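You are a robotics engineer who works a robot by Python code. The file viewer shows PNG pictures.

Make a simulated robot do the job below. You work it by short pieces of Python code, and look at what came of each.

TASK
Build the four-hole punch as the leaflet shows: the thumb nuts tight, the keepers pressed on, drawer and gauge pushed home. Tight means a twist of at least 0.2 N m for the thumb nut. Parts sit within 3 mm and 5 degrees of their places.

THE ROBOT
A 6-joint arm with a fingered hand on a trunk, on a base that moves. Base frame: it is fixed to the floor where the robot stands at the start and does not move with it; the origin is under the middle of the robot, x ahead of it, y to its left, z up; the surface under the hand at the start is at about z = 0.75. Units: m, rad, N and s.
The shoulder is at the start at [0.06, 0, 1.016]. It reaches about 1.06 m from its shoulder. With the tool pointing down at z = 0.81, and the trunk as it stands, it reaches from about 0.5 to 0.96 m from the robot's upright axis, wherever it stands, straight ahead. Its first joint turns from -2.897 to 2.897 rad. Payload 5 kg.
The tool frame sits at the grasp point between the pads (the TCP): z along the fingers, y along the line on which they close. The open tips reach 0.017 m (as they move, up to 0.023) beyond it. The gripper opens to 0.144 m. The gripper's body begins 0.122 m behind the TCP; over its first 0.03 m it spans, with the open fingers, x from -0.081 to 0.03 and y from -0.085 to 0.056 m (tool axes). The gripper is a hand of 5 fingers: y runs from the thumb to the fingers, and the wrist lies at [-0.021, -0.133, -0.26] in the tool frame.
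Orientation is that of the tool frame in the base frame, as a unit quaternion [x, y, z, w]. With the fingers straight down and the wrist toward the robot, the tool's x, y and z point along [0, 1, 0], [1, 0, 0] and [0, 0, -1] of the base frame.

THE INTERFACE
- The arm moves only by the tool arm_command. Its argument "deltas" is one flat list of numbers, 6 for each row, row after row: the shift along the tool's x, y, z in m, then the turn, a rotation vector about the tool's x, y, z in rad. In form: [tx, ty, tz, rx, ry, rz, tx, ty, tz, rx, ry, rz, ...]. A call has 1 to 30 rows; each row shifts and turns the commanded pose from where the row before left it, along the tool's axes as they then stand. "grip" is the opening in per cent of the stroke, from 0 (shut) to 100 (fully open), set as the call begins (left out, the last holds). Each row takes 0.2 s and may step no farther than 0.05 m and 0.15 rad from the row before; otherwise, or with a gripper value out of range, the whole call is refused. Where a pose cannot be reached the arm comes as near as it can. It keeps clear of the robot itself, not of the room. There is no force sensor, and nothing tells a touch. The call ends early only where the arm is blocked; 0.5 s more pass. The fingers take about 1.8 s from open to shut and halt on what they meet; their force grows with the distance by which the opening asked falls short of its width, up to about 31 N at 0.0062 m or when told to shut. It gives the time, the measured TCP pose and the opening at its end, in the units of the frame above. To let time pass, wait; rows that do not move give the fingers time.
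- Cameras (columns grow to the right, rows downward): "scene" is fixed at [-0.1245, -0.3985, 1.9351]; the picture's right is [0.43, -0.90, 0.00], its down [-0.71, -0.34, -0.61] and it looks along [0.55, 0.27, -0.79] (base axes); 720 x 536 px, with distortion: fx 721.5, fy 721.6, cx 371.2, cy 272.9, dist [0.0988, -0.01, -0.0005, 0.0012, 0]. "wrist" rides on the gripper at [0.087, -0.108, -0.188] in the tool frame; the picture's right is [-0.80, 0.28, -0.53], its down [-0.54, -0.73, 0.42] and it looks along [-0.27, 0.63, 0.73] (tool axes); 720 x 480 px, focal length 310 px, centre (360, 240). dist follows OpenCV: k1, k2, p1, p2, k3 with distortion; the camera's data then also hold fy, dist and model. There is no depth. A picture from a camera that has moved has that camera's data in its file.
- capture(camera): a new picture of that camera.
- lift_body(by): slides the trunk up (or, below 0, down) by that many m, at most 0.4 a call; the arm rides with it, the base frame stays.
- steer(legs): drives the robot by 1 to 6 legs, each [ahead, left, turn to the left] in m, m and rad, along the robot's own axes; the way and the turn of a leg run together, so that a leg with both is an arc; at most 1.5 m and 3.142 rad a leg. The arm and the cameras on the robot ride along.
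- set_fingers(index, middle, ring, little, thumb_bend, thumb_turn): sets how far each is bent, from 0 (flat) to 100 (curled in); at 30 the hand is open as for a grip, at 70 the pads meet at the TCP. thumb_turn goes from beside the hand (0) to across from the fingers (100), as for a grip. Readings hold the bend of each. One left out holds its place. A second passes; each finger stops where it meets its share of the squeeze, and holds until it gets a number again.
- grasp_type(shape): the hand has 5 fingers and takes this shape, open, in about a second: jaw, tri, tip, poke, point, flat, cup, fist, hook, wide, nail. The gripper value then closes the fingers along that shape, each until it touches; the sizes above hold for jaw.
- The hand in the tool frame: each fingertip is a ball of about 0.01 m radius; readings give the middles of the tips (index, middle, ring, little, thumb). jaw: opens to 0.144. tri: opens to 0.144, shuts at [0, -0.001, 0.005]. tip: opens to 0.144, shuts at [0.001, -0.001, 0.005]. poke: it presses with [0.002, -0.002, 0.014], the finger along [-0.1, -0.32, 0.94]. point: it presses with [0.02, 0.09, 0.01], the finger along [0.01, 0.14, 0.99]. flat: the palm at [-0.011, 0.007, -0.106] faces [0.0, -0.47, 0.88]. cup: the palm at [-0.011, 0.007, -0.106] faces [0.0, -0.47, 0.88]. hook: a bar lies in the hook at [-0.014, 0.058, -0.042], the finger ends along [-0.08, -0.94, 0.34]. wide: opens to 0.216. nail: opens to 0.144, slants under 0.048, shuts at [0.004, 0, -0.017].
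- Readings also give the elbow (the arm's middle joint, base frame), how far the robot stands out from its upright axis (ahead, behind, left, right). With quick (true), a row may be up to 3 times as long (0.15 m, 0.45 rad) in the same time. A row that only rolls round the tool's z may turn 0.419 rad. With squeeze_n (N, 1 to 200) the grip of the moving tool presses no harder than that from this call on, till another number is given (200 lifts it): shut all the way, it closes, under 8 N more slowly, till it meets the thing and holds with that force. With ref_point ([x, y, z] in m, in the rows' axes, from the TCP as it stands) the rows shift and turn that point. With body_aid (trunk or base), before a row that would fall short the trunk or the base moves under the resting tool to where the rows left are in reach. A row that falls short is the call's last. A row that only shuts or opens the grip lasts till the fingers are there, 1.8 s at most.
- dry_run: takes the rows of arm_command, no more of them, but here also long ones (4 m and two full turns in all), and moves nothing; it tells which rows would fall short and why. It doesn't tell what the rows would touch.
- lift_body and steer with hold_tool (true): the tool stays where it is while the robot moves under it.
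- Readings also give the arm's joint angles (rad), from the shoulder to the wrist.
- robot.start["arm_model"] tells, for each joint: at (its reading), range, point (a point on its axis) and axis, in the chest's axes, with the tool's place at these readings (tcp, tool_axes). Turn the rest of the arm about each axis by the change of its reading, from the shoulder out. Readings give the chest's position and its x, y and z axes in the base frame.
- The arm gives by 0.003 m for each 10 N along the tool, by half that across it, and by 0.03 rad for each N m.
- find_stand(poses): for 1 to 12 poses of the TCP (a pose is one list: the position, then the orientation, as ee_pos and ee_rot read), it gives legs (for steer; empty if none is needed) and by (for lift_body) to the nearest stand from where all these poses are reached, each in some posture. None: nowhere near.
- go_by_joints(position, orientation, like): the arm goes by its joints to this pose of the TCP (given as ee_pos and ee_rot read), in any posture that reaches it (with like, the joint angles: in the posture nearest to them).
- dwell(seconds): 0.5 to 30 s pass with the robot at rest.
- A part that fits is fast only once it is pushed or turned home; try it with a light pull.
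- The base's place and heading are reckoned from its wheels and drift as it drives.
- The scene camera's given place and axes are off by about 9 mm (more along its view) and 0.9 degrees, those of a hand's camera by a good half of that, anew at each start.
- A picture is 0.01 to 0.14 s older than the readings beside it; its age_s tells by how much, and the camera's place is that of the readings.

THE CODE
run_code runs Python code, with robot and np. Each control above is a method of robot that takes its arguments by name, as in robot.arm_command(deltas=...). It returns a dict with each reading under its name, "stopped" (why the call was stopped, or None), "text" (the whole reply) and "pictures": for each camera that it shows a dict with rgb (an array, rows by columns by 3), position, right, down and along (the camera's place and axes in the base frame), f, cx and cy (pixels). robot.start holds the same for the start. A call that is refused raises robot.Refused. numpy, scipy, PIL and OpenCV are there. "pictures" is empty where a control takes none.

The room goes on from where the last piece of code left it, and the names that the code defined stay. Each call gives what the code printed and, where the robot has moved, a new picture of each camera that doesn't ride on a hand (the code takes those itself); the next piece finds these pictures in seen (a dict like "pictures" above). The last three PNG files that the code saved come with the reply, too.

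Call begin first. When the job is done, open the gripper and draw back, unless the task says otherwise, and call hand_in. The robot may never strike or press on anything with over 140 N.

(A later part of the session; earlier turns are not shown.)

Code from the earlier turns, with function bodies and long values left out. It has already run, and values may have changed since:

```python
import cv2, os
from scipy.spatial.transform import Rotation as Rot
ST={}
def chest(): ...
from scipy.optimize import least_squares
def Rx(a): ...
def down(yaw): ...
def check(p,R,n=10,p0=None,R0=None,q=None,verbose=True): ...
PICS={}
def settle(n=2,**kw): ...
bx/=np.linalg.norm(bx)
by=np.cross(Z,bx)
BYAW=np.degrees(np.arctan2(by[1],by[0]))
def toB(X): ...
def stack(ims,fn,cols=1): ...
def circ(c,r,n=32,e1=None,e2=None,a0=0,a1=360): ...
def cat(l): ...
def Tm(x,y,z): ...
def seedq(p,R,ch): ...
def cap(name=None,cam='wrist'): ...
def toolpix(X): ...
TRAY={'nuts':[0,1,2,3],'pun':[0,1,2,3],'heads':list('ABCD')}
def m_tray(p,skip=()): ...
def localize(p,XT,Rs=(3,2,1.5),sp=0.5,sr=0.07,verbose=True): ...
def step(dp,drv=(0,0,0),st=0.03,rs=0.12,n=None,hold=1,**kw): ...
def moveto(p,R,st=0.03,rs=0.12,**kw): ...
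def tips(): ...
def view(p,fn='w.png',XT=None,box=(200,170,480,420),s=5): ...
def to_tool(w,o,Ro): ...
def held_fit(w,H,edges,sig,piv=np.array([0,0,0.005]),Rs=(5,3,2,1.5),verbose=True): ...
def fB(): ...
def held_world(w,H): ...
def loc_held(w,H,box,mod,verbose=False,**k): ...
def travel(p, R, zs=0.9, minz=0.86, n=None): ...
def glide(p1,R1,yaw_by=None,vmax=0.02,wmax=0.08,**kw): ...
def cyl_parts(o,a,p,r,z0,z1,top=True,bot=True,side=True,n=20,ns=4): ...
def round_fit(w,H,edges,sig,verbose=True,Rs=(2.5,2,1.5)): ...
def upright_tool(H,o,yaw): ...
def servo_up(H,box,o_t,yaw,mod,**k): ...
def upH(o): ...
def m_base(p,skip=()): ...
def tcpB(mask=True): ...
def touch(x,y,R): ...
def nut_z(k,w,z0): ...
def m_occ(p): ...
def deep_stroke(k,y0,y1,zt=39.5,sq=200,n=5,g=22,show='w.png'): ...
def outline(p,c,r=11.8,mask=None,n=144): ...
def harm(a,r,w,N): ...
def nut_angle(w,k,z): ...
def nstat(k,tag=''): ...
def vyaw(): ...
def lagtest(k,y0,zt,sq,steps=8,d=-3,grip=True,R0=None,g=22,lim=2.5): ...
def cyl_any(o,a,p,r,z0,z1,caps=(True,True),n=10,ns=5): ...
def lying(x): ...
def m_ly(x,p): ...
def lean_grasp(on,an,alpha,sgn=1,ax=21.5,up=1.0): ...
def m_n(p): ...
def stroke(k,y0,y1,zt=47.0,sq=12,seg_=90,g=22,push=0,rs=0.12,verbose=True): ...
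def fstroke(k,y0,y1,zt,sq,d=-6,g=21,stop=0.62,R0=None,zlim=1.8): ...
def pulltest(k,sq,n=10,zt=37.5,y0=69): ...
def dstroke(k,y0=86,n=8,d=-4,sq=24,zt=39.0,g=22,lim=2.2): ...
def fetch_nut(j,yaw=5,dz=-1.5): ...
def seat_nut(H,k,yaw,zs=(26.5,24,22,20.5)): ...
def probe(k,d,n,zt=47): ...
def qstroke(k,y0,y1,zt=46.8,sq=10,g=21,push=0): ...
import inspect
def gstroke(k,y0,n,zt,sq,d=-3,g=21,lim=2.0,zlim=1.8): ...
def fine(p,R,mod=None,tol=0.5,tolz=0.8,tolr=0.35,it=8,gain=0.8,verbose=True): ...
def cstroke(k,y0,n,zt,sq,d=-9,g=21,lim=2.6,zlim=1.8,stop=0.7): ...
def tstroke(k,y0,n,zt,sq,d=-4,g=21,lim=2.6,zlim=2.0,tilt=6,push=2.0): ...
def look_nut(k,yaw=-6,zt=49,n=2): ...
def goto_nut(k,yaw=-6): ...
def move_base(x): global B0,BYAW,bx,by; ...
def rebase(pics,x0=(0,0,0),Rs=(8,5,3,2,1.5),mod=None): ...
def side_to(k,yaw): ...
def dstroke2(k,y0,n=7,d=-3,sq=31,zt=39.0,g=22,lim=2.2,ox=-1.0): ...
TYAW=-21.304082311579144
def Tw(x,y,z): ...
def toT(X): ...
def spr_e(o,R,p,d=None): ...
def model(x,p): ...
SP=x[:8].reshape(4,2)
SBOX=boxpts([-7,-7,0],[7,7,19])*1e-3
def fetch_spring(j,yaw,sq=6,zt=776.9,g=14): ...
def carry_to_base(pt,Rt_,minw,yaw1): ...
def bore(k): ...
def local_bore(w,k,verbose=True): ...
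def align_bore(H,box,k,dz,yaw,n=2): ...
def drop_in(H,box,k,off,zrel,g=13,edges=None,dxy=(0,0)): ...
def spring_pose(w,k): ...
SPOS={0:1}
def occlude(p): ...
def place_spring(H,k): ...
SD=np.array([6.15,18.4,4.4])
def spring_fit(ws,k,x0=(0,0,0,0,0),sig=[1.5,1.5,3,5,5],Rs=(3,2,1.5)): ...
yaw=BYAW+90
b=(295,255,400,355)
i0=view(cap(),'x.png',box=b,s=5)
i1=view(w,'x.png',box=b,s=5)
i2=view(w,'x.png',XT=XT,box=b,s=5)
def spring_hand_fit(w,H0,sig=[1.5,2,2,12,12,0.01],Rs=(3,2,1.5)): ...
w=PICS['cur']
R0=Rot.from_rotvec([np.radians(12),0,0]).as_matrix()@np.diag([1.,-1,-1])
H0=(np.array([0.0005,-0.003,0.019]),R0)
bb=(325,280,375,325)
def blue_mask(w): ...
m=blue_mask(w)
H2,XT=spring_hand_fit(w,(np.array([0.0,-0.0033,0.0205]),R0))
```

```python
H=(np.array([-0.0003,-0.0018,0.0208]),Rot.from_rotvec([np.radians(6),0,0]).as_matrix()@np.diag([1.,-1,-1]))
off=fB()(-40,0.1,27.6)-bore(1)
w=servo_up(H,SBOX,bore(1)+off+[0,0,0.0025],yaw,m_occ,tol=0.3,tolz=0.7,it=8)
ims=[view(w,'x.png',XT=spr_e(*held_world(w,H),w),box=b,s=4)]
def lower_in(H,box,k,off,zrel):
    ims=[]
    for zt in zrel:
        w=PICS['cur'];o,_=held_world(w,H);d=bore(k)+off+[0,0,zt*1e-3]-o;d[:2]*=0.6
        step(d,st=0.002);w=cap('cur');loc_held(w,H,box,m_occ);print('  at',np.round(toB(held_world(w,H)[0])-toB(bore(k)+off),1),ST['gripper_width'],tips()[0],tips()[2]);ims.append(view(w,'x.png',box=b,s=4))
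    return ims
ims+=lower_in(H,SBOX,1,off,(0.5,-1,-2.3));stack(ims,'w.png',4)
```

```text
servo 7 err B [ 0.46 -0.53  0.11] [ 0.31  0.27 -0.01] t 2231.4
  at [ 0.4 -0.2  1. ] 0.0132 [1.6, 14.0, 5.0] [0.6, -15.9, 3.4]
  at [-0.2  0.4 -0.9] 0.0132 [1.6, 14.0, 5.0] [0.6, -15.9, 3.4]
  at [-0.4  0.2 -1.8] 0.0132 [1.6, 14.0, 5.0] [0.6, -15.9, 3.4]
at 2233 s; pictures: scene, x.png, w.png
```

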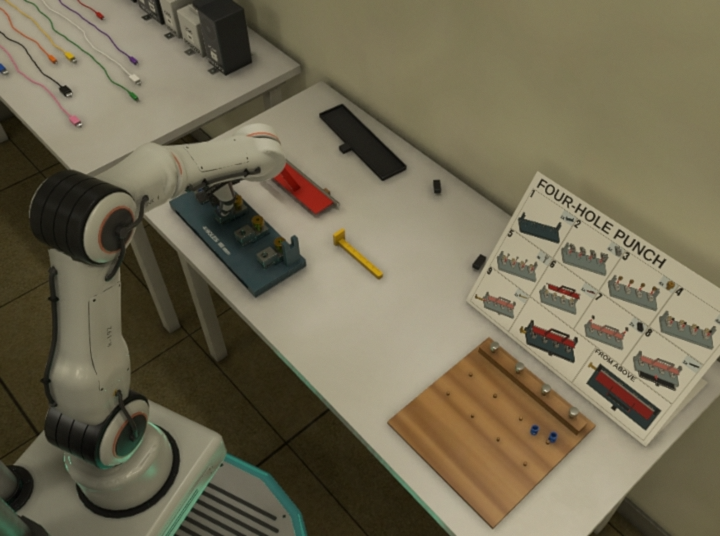

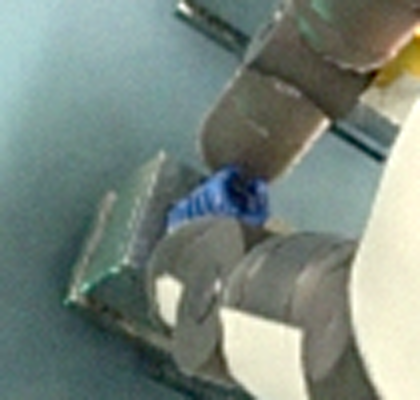

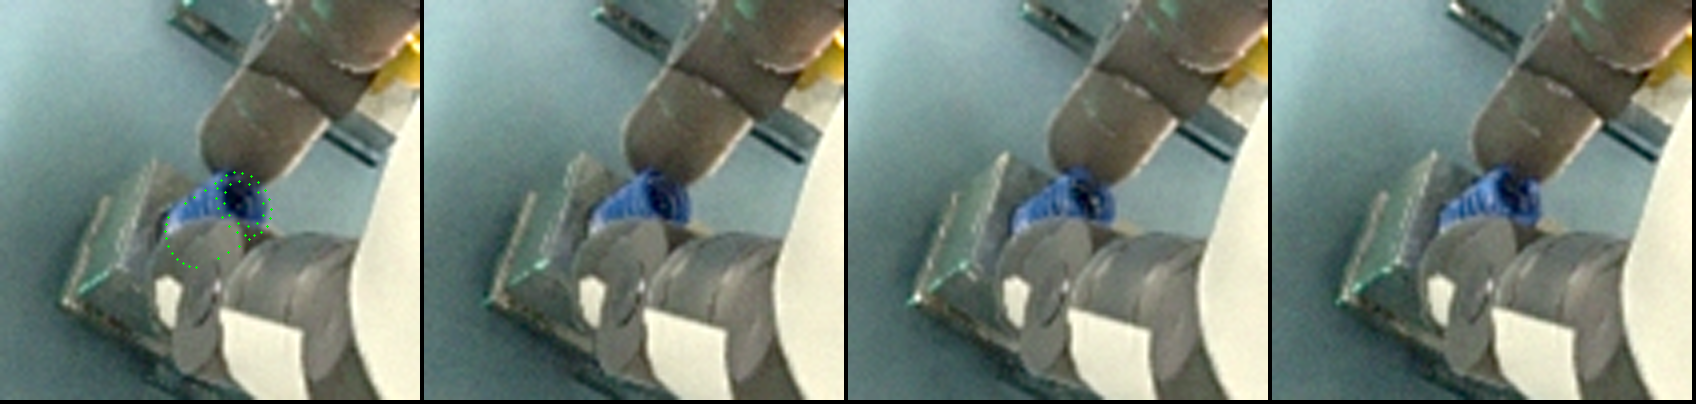

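```python
def release_check(k,g=14):
    settle(1,grip=g);settle(2);i0=view(cap(),'x.png',box=b,s=5)
    step([0,0,0.025],st=0.005);step([0,0,0.02]);SPOS[k]=1
    glide(fB()(-95+80*k,35,95),down(BYAW+75));w1=cap('v1');localize(w1,m_occ(w1),verbose=False)
    glide(fB()(-60+80*k,10,95),down(BYAW),yaw_by=-75,wmax=0.12);w2=cap('v2');localize(w2,m_occ(w2),verbose=False)
    x,im2=spring_fit([w1,w2],k);stack([i0]+im2,'w.png',3)
release_check(1)
```

```text
[ 0.61 -2.27  1.06 -3.   -3.01] sd [0.35 0.38 0.24 1.26 1.13] n 79 med 0.18
at 2243 s; pictures: scene, x.png, w.png
```

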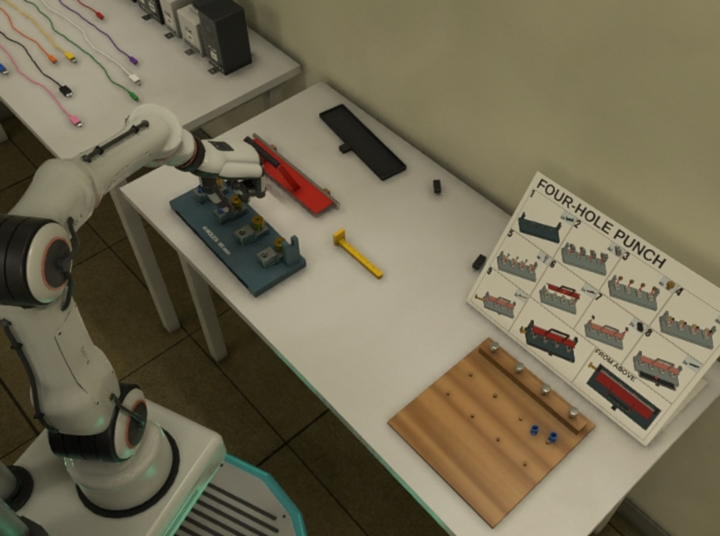

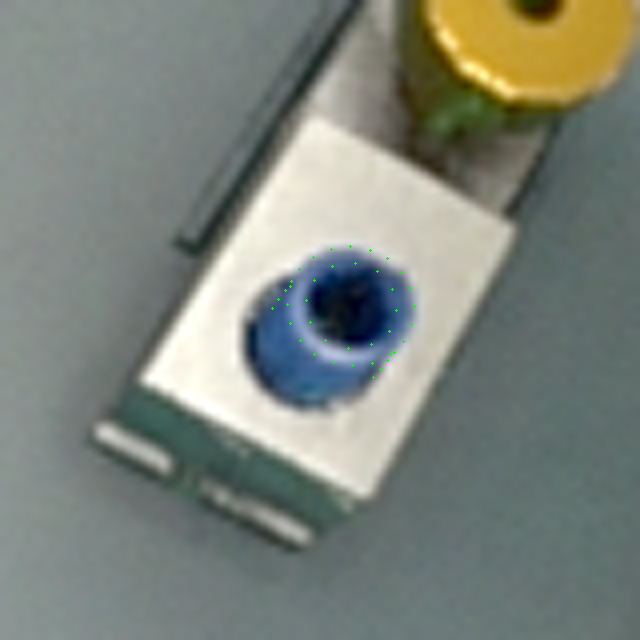

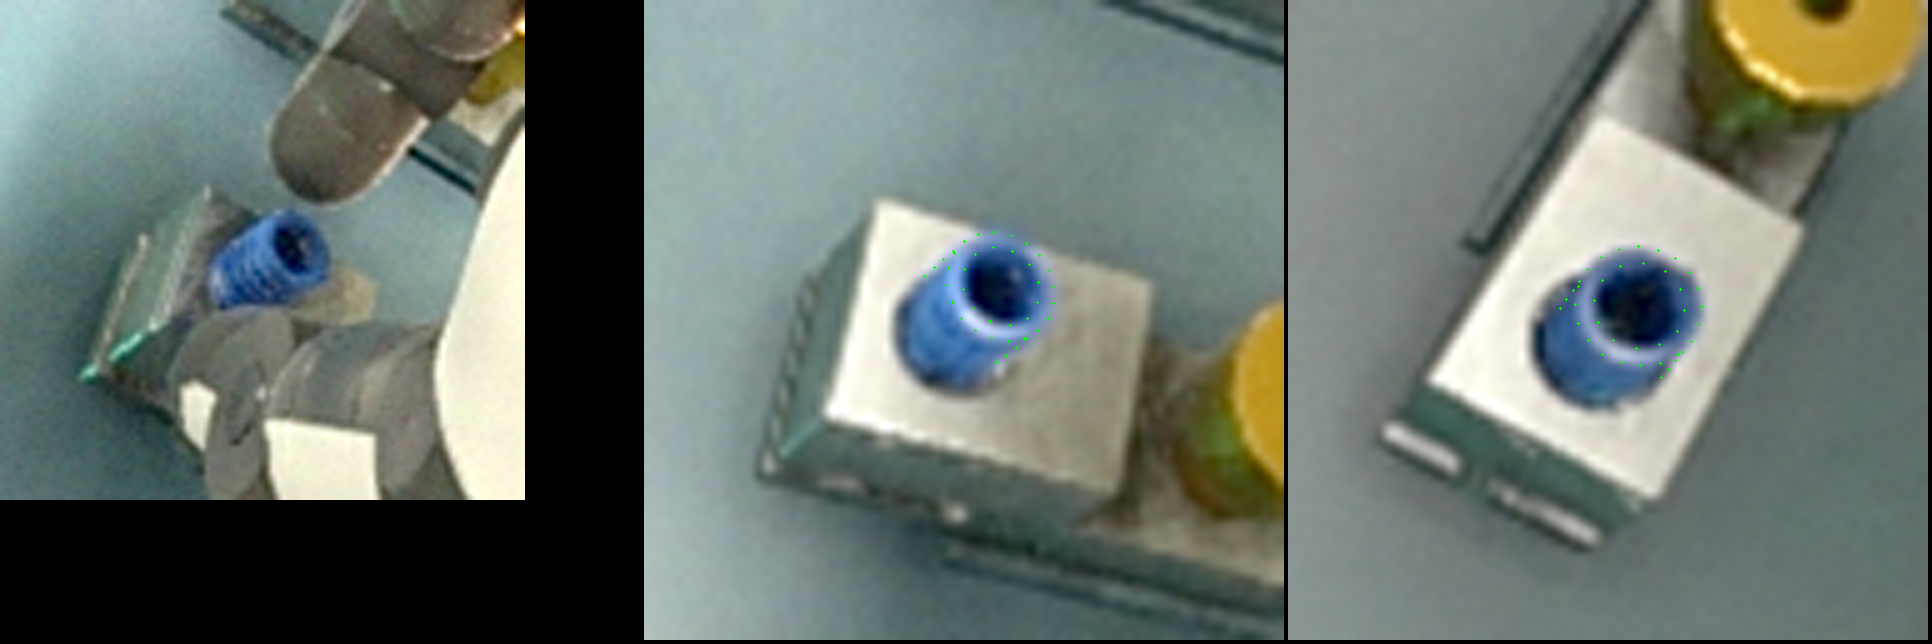

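```python
def pick_lvl(pos,zt,yaw,g,sq,tilt=-4,hover=0.03,ox=-0.6,oy=0.6):
    Rg=down(yaw)@Rx(tilt);pg=np.r_[pos[:2],zt*1e-3]+down(yaw)@[ox*1e-3,oy*1e-3,0]
    settle(1,grip=g)
    travel(pg+[0,0,hover],Rg,zs=0.88);moveto(pg+[0,0,hover],Rg)
    fine(pg+[0,0,hover],Rg,m_tray,tol=0.7,it=5)
    step([0,0,-hover+0.002],st=0.01);fine(pg,Rg,m_tray,tol=0.5,tolz=0.5,it=6)
    w0=PICS['cur'];settle(1,grip=0,squeeze_n=sq);settle(2)
    return w0
def fetch_spring(j,yaw,sq=5,zt=778.3,g=14):
    on=Tm(*SP[j],757.8)
    w0=pick_lvl(on,zt,yaw,g,sq);TRAY['spr'].remove(j);print('w',ST['gripper_width'],tips())
    Hb=to_tool(w0,on,np.eye(3));Hb2,X0=round_fit(w0,Hb,spr_e,[1,1,0.1,.2,.2,0.01],verbose=False)
    w1=cap('g1')
    step([0,0,0.012],st=0.003,hold=2);w2=cap('g2')
    H,XT=round_fit(w2,Hb,spr_e,[1,1,0.2,.5,.5,0.01],verbose=False);print('before',Hb[0]*1e3,Hb2[0]*1e3,'after',H[0]*1e3,np.degrees(H[1][:2,2]),ST['gripper_width'],tips())
    b=(315,270,385,335);stack([view(w0,'x.png',XT=X0,box=b,s=8),view(w1,'x.png',box=b,s=8),view(w2,'x.png',XT=XT,box=b,s=8)],'w.png',3)
    return H
H=fetch_spring(1,TYAW)
```

```text
travel n 19 ikerr 0.0000 dq 0.22 minq5 0.54 leaf 0.121 [-1.8  0.5  1.6]
fine 3 err [ 0.08  0.42 -0.65] [ 0.05 -0.19 -0.24] vis-est [-1.1 -0.6  0.3] t 2251.9
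fine 5 err [ 0.77 -0.32 -0.36] [ 0.19 -0.02  0.16] vis-est [-1.  -0.4 -0.3] t 2255.4
w 0.0101 [[1.7, 14.3, 5.8], [-11.8, -5.1, -79.6], [-0.4, -15.4, 3.5]]
before [ 0.5625 -2.8134 19.9955] [-0.1125 -2.401  19.9887] after [-0.4699 -2.0862 19.9646] [0.0857 3.9211] 0.0101 [[1.7, 14.3, 5.8], [-12.4, -4.6, -80.5], [-0.4, -15.4, 3.5]]
at 2259 s; pictures: scene, x.png, w.png
```

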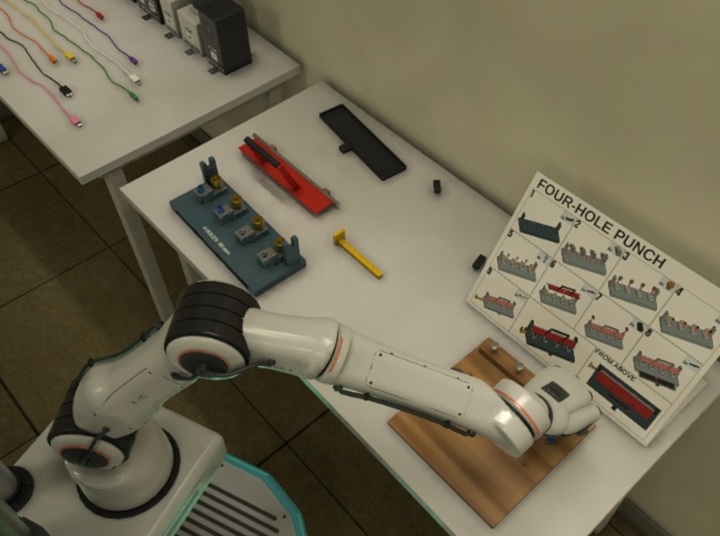

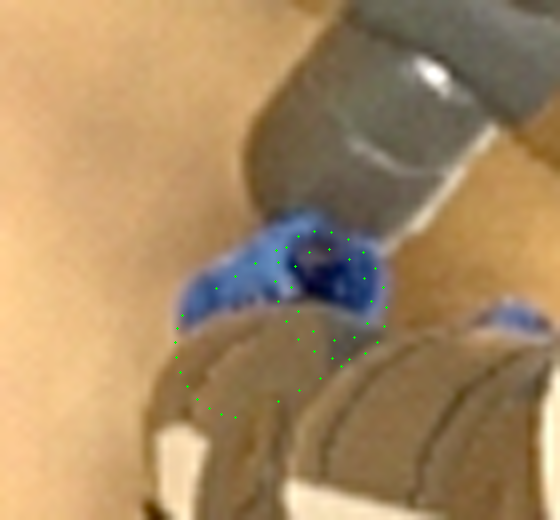

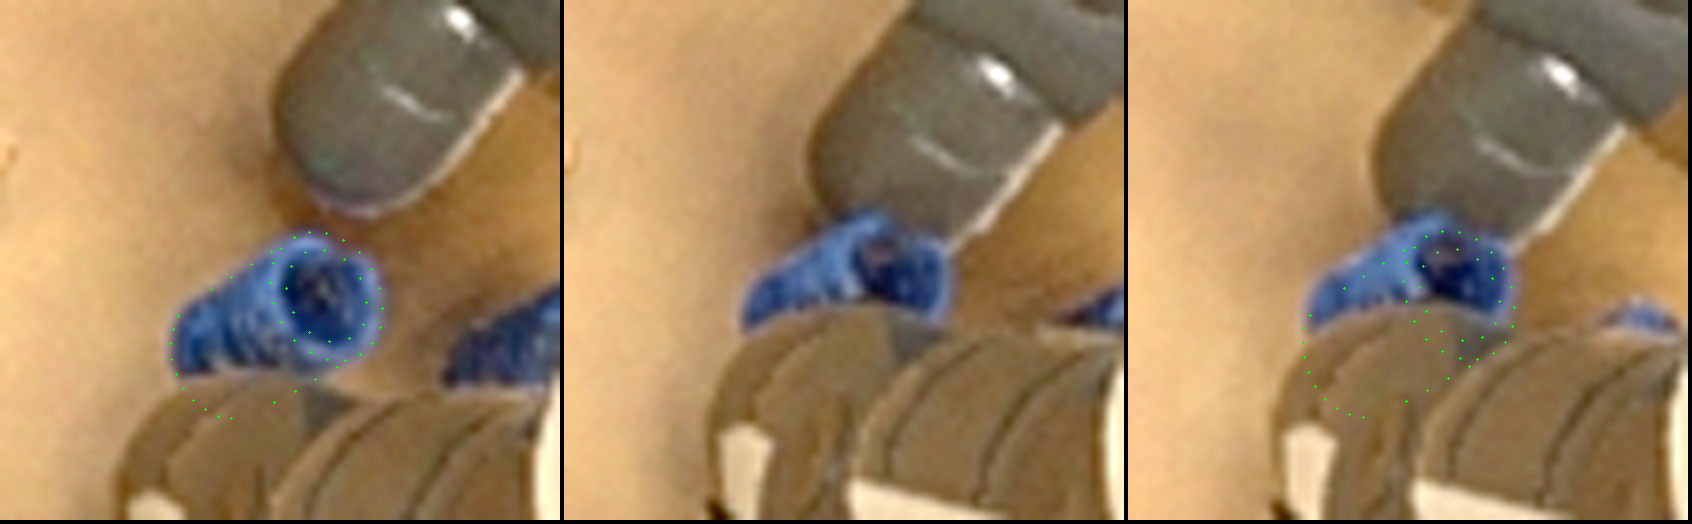

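```python
def spr_sil(o,R,p):
    a=R[:,2];r,h,ri=SD
    L=cyl_parts(o,a,p,r,0,h,n=24,ns=8);X,T=cat(L)
    # drop the part of the top rim that sinks into the index pad
    loc=(X-p['Pt'])@p['Rt']-p['Rt'].T@(o+a*h*1e-3-p['Pt']);top=np.abs((X-o)@a-h*1e-3)<1e-5
    hid=top&(np.abs(np.degrees(np.arctan2(loc[:,0],loc[:,1]))+15)<50)
    if not hasattr(spr_sil,'keep') or spr_sil.reset: spr_sil.keep=~hid&~(top&(loc[:,0]>0.002)&(loc[:,1]<0.002));spr_sil.reset=False
    return X[spr_sil.keep],T[spr_sil.keep]
def spring_hand_fit(w,H0,sig=[1.5,2,0.3,1.5,1.5,0.01],Rs=(3,2,1.5)):
    m=blue_mask(w);n,lab=cv2.connectedComponents(m.astype(np.uint8));m=lab==np.bincount(lab[285:312,335:362].ravel())[1:].argmax()+1
    d=cv2.dilate(m.astype(np.uint8),np.ones((7,7),np.uint8))
    for c in range(315,385):
        r=np.nonzero(m[:,max(c-2,0):c+3].any(1))[0]
        if len(r): d[r.max()-1:,c]=0
    m0=w['mask'];w['mask']=d;spr_sil.reset=True;r=held_fit(w,H0,spr_sil,sig,Rs=Rs);w['mask']=m0;return r
w=PICS['g2'];H0=(H[0]+[0.0005,0.0013,0],H[1])
H2,XT=spring_hand_fit(w,H0);print(H2[0]*1e3,np.degrees(H2[1][:2,2]))
view(w,'w.png',XT=XT,box=bb,s=14);
```

```text
[ 0.94 -0.47  0.03  0.13 -0.79 -0.  ] sd [0.27 0.37 0.3  1.37 1.19 0.01] n 13 med 0.41
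[ 0.7628 -1.2895 19.9896] [0.8753 4.0518]
at 2259 s; pictures: w.png
```

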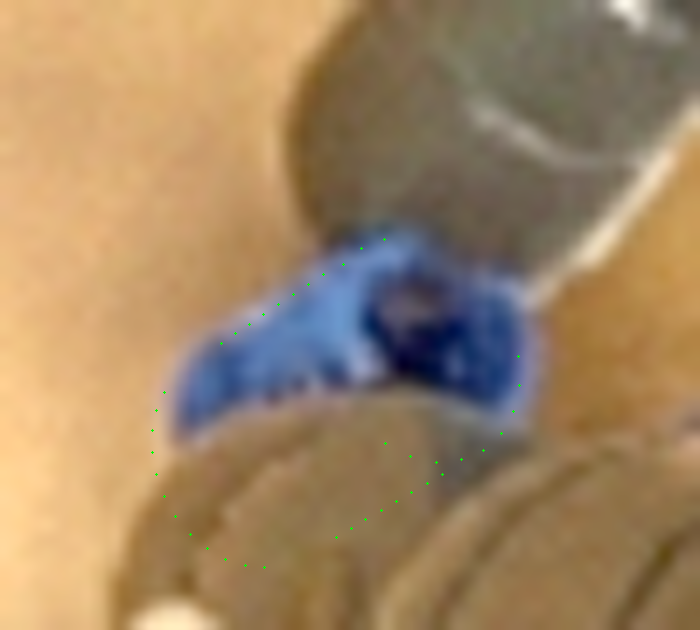

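```python
def blueness(w):
    a=w['rgb'].astype(np.float32)+3;r=np.log(a[...,2]/a[...,0]);return r
def sil_fit(w,H0,verbose=True,tilt=0.01):
    r=blueness(w);x0,x1,y0,y1=320,380,275,330;r=r[y0:y1,x0:x1];m=r>0.35
    n,lab=cv2.connectedComponents(m.astype(np.uint8));m=lab==np.bincount(lab[10:37,15:42].ravel())[1:].argmax()+1
    m=cv2.morphologyEx(m.astype(np.uint8),cv2.MORPH_CLOSE,np.ones((3,3),np.uint8))>0
    use=np.ones_like(m)
    cols=np.nonzero(m.any(0))[0];low=np.array([np.nonzero(m[:,c])[0].max() for c in cols]);lo=np.interp(np.arange(m.shape[1]),cols[2:-2],low[2:-2])
    use&=np.arange(m.shape[0])[:,None]<lo[None]-0.5
    c=toolpix(np.array(w['st']['fingertips'][0]))[0]-[x0,y0];yy,xx=np.mgrid[:m.shape[0],:m.shape[1]]
    use&=m|(np.hypot(xx-c[0],yy-c[1])>15)
    def pose(x):
        piv=np.array([0,0,0.005]);dR=Rot.from_rotvec(np.radians([x[2],x[3],0])).as_matrix();return piv+dR@(H0[0]-piv)+np.r_[x[:2],0]*1e-3,dR@H0[1]
    def pts(x):
        o,R=pose(x);return np.vstack([circ(o+R[:,2]*z*1e-3,(SD[0]+x[4])*1e-3,40,R[:,0],R[:,1])[0] for z in(0,SD[1])])
    def res(x):
        from scipy.spatial import ConvexHull
        uv=toolpix(pts(x))-[x0,y0];E=ConvexHull(uv).equations;d=(np.c_[xx[use],yy[use]]@E[:,:2].T+E[:,2]).max(1)
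        return np.r_[(1/(1+np.exp(np.clip(d/0.35,-30,30)))-m[use])/0.4,x[:2]/2,x[2:4]/tilt,x[4]/0.15]
    s=least_squares(res,np.zeros(5));Hn=pose(s.x)
    if verbose: print('sil',np.round(s.x,2),'H',np.round(Hn[0]*1e3,2),np.round(np.degrees(Hn[1][:2,2]),1))
    o,R=held_world(w,Hn);return Hn,spr_e(o,R,w)
Hn,XT=sil_fit(PICS['g2'],H);Hn1,XT1=sil_fit(PICS['g2'],H,tilt=4)
stack([view(PICS['g2'],'x.png',XT=XT,box=bb,s=14),view(PICS['g2'],'x.png',XT=XT1,box=bb,s=14)],'w.png',2)
```

```text
sil [ 0.79  2.34  0.   -0.   -0.25] H [ 0.32  0.26 19.96] [0.1 3.9]
sil [ 1.17  2.17  1.88 -3.47 -0.04] H [-0.2  -0.4  19.83] [3.5 5.8]
at 2259 s; pictures: x.png, w.png
```

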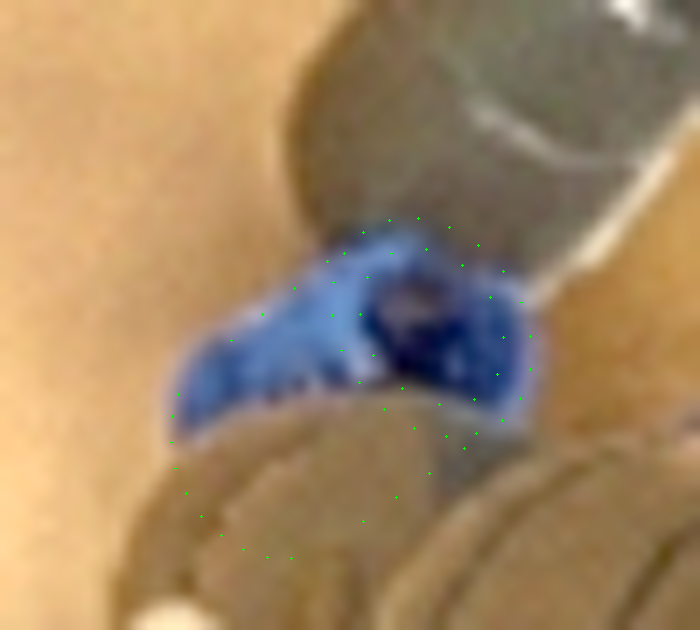

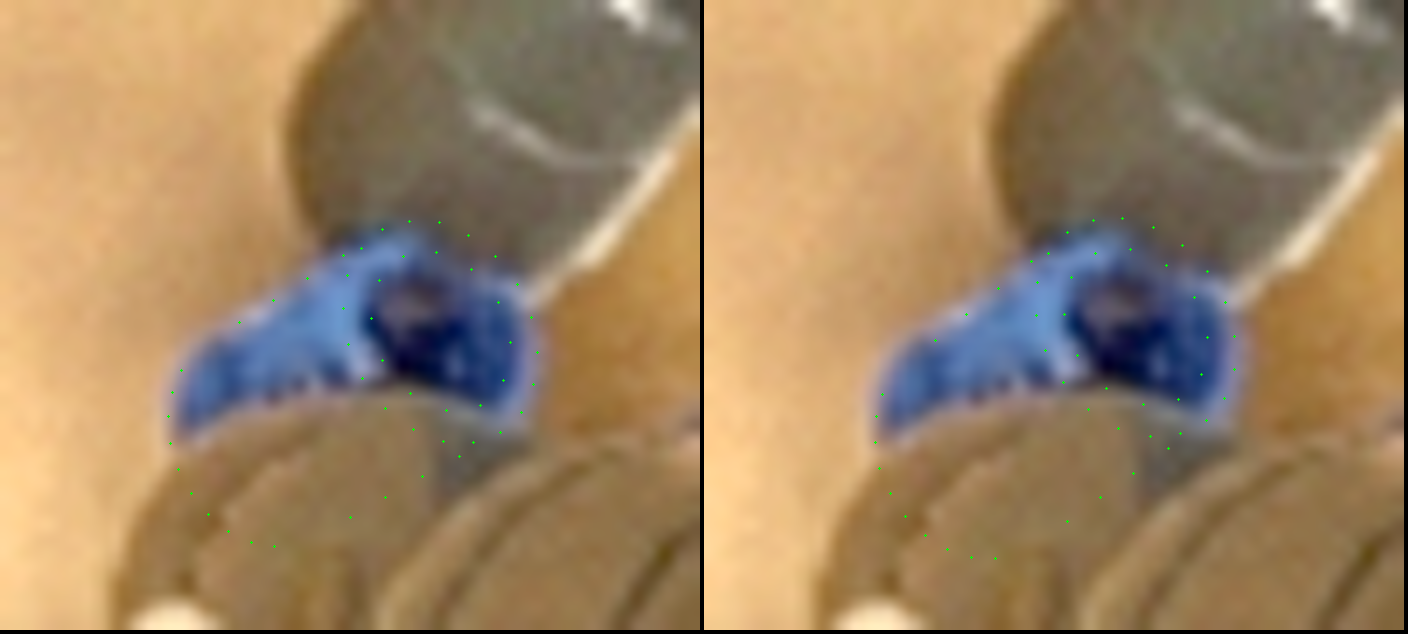

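```python
def place_spring(H,k):
    yaw=BYAW+90
    pt,Rt_=upright_tool(H,bore(k)+[0,0,0.014],yaw);carry_to_base(pt,Rt_,0.003,yaw)
    w=cap('cur');loc_held(w,H,SBOX,m_occ);x,X2=local_bore(w,k)
    try: sil_fit(w,H)
    except Exception as e: print(e)
    loc=bore(k)+1e-3*(x[0]*bx+x[1]*by);nom=fB()(-120+80*k,0.1,27.5);print('local',np.round(toB(loc),1))
    off=0.5*(loc+nom)-bore(k)
    w=servo_up(H,SBOX,bore(k)+off+[0,0,0.0025],yaw,m_occ,tol=0.35,tolz=0.7,it=8)
    ims=[view(w,'x.png',XT=spr_e(*held_world(w,H),w),box=b,s=4)]
    ims+=lower_in(H,SBOX,k,off,(0.5,-1,-2.3));stack(ims,'a.png',4)
    release_check(k)
H=(np.array([0.0005,-0.0003,0.0199]),Hn[1]);place_spring(H,2)
```

```text
[ 0.28  0.23 -0.  ] sd [0.13 0.17 0.05] n 25 med 0.21
sil [-0.3   1.69  0.   -0.    0.06] H [ 0.2   1.39 19.9 ] [0.1 3.9]
local [39.6  0.6 27.1]
servo 3 err B [-0.26 -0.14  0.21] [ 0.03  0.09 -0.29] t 2279.3
  at [-0.4  0.1  0.6] 0.0114 [1.5, 13.9, 6.0] [1.1, -15.5, 4.0]
  at [-0.1 -0.1 -2.1] 0.0114 [1.5, 13.9, 6.0] [1.1, -15.5, 4.0]
  at [-0.1  0.  -2. ] 0.0114 [1.5, 13.9, 6.0] [1.1, -15.5, 4.0]
[ 0.05 -1.49  1.05 -4.06 -0.13] sd [0.42 0.4  0.24 1.26 1.35] n 80 med 0.21
at 2291 s; pictures: scene, a.png, x.png, w.png
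```

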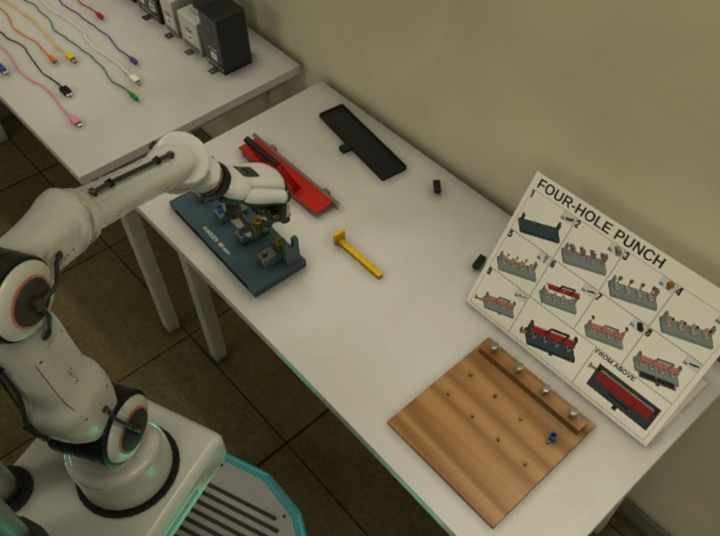

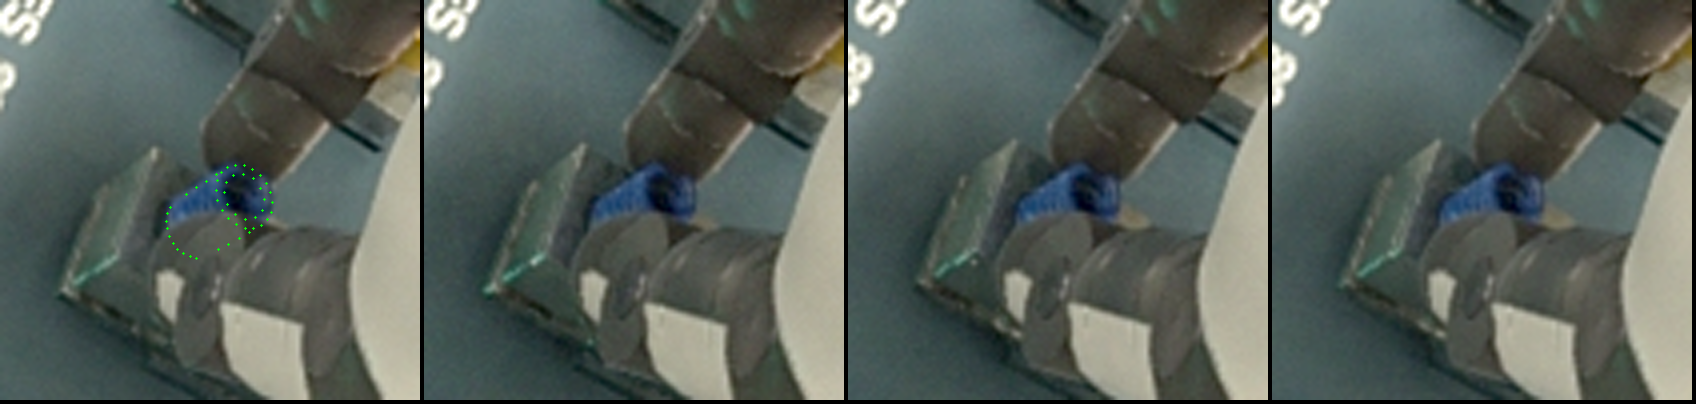

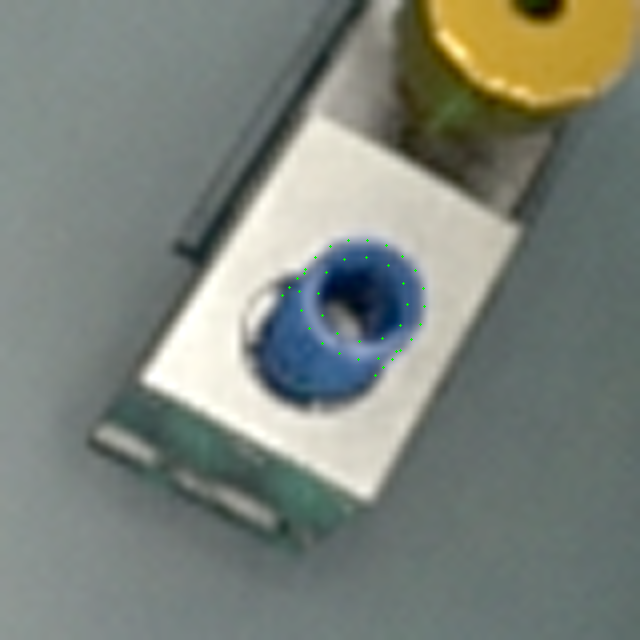

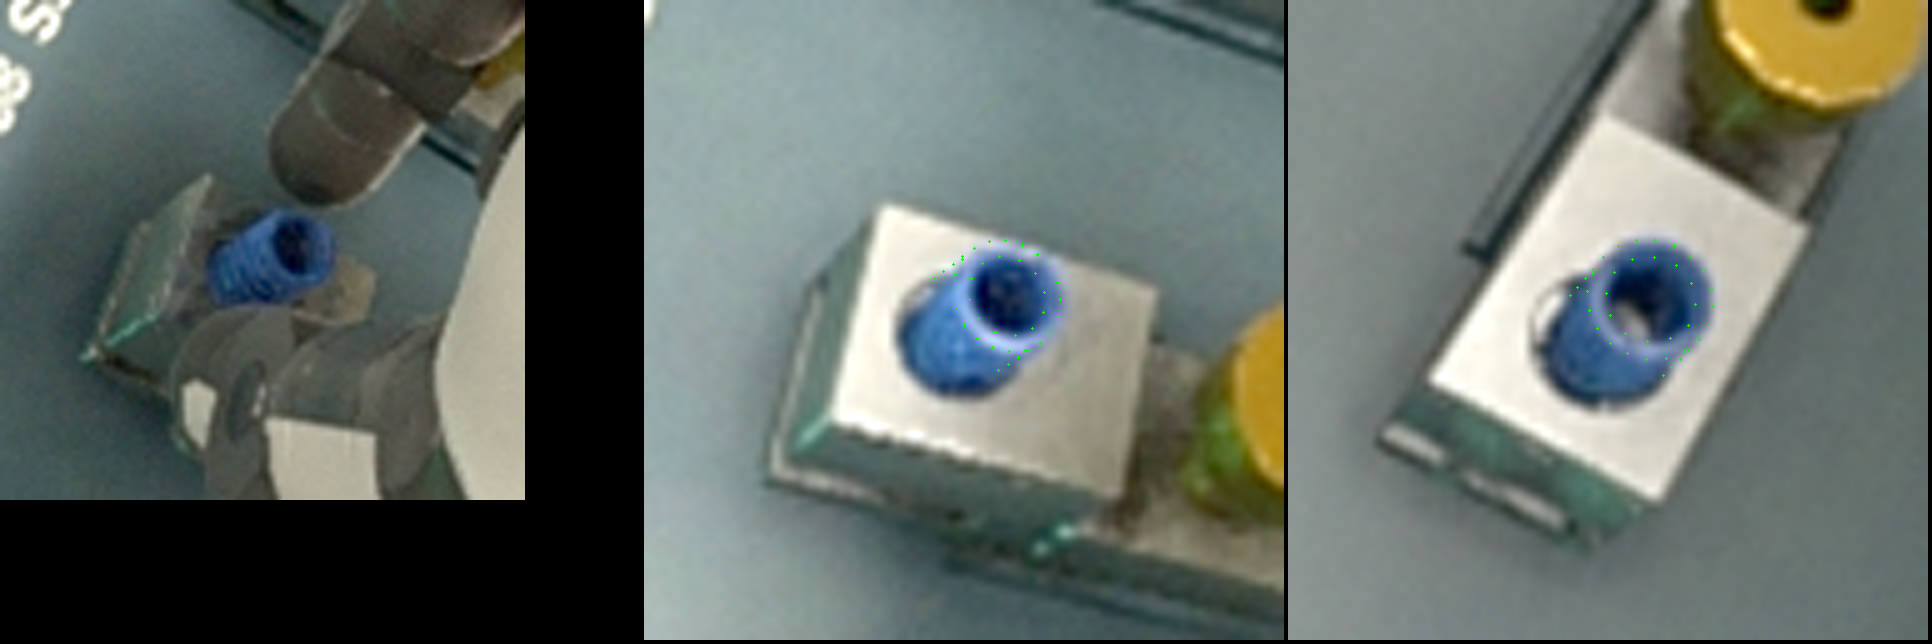

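```python
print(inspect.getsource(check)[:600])
yw=TYAW-75
for z in (880,808,778): print(seedq(Tm(*SP[2],z),down(yw)@Rx(-4),chest()))
```

```text
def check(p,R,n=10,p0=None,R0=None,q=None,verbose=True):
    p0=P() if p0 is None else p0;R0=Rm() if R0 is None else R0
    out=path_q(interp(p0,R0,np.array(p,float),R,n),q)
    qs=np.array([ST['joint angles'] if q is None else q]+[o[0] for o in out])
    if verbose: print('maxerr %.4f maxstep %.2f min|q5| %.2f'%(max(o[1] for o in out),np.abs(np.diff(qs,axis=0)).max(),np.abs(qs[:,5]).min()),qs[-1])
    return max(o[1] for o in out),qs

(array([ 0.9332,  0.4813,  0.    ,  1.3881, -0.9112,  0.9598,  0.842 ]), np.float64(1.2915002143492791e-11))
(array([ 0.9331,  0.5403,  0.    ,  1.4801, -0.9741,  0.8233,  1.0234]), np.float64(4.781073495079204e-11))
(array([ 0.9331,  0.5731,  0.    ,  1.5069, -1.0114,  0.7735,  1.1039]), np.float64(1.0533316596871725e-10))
at 2291 s; pictures: none, as the robot has not moved
```

```python
H=fetch_spring(2,yw);Hn,XT=sil_fit(PICS['g2'],H);view(PICS['g2'],'a.png',XT=XT,box=bb,s=12);
```

```text
travel n 17 ikerr 0.0000 dq 0.13 minq5 0.70 leaf 0.119 [-2.6  1.4  3. ]
fine 2 err [ 0.16 -0.1   0.14] [ 0.06  0.04 -0.09] vis-est [-1.4  0.5 -0.5] t 2298.4
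fine 2 err [ 0.36 -0.06 -0.08] [-0.2  -0.03 -0.1 ] vis-est [-0.9  0.3 -0.5] t 2300.7
w 0.0093 [[0.8, 15.1, 6.0], [-12.0, -4.9, -75.0], [0.0, -15.1, 4.0]]
before [ 0.212  -2.1125 20.3204] [ 0.3854 -2.3569 20.3207] after [ 0.1816 -0.8717 20.2883] [0.2036 4.2713] 0.0093 [[0.8, 15.1, 6.0], [-12.0, -4.9, -75.0], [0.0, -15.1, 4.0]]
sil [-1.05  0.53  0.   -0.   -0.24] H [-0.87 -0.34 20.29] [0.2 4.3]
at 2304 s; pictures: scene, x.png, w.png, a.png
```

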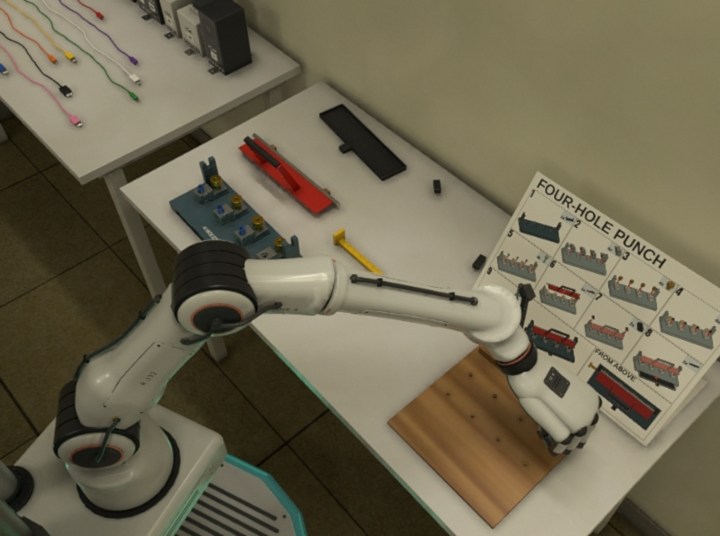

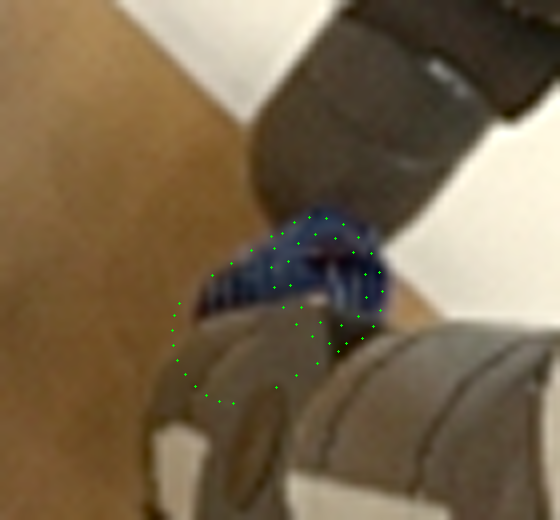

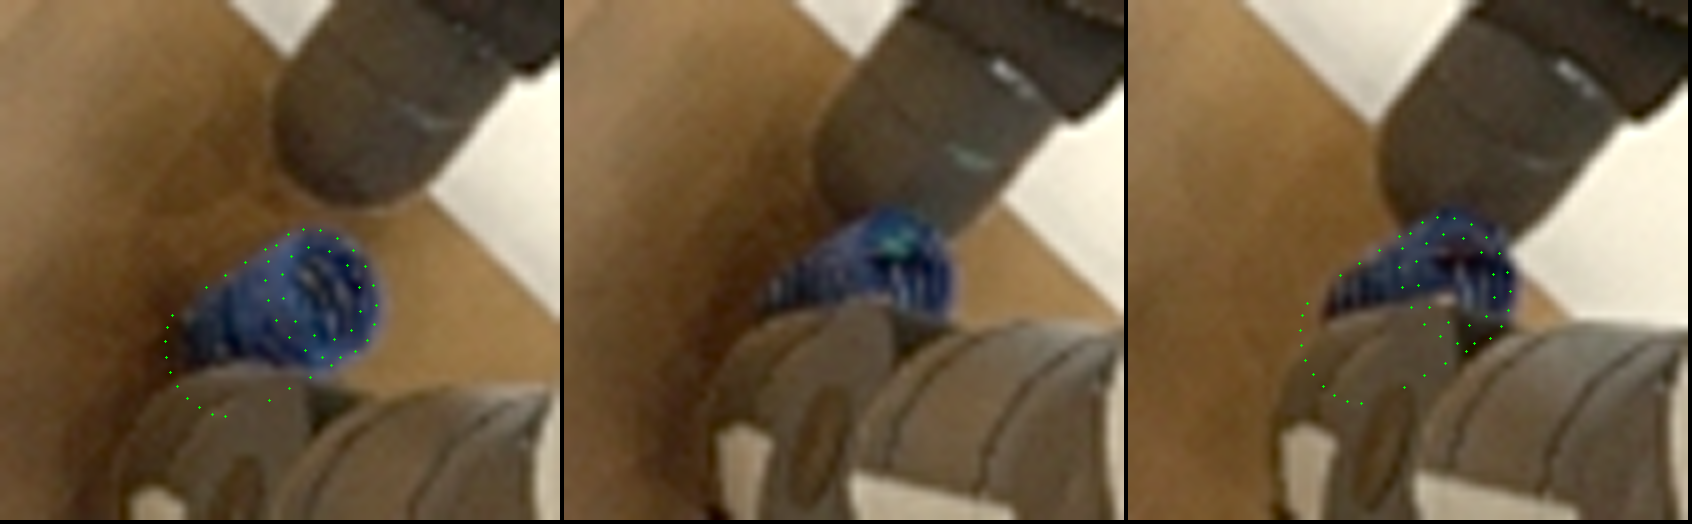

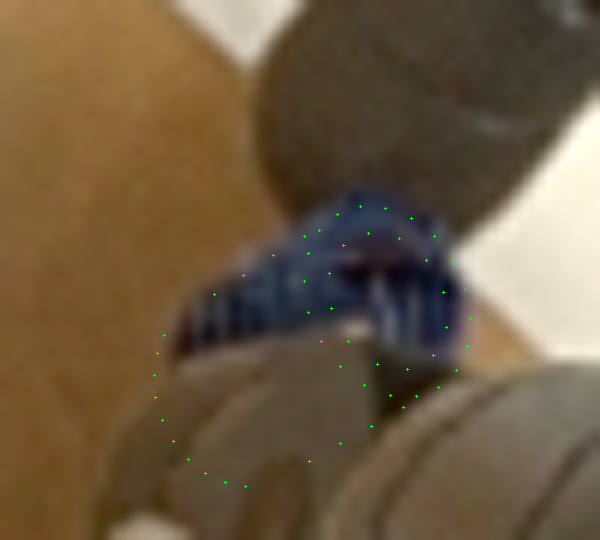

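```python
H=(np.array([-0.0008,-0.0003,0.0200]),Hn[1]);place_spring(H,3)
```

```text
[-0.01  0.29  0.  ] sd [0.16 0.14 0.05] n 26 med 0.29
sil [ 0.84  2.16  0.   -0.   -0.27] H [ 0.04  1.86 20.  ] [0.2 4.3]
local [119.8   0.2  27.2]
servo 3 err B [-0.08  0.04  0.52] [ 0.04 -0.16  0.17] t 2327.6
  at [-0.2  0.5  0.1] 0.0078 [1.0, 14.8, 5.9] [0.2, -15.2, 4.1]
  at [-0.6 -0.1 -0.7] 0.0078 [1.0, 14.8, 5.9] [0.2, -15.2, 4.1]
  at [-0.2 -0.1 -2.2] 0.0078 [1.0, 14.8, 5.9] [0.2, -15.2, 4.1]
[ 0.27 -1.35  1.31 -1.89 -0.74] sd [0.32 0.44 0.31 1.46 1.09] n 80 med 0.32
at 2339 s; pictures: scene, a.png, x.png, w.png
```

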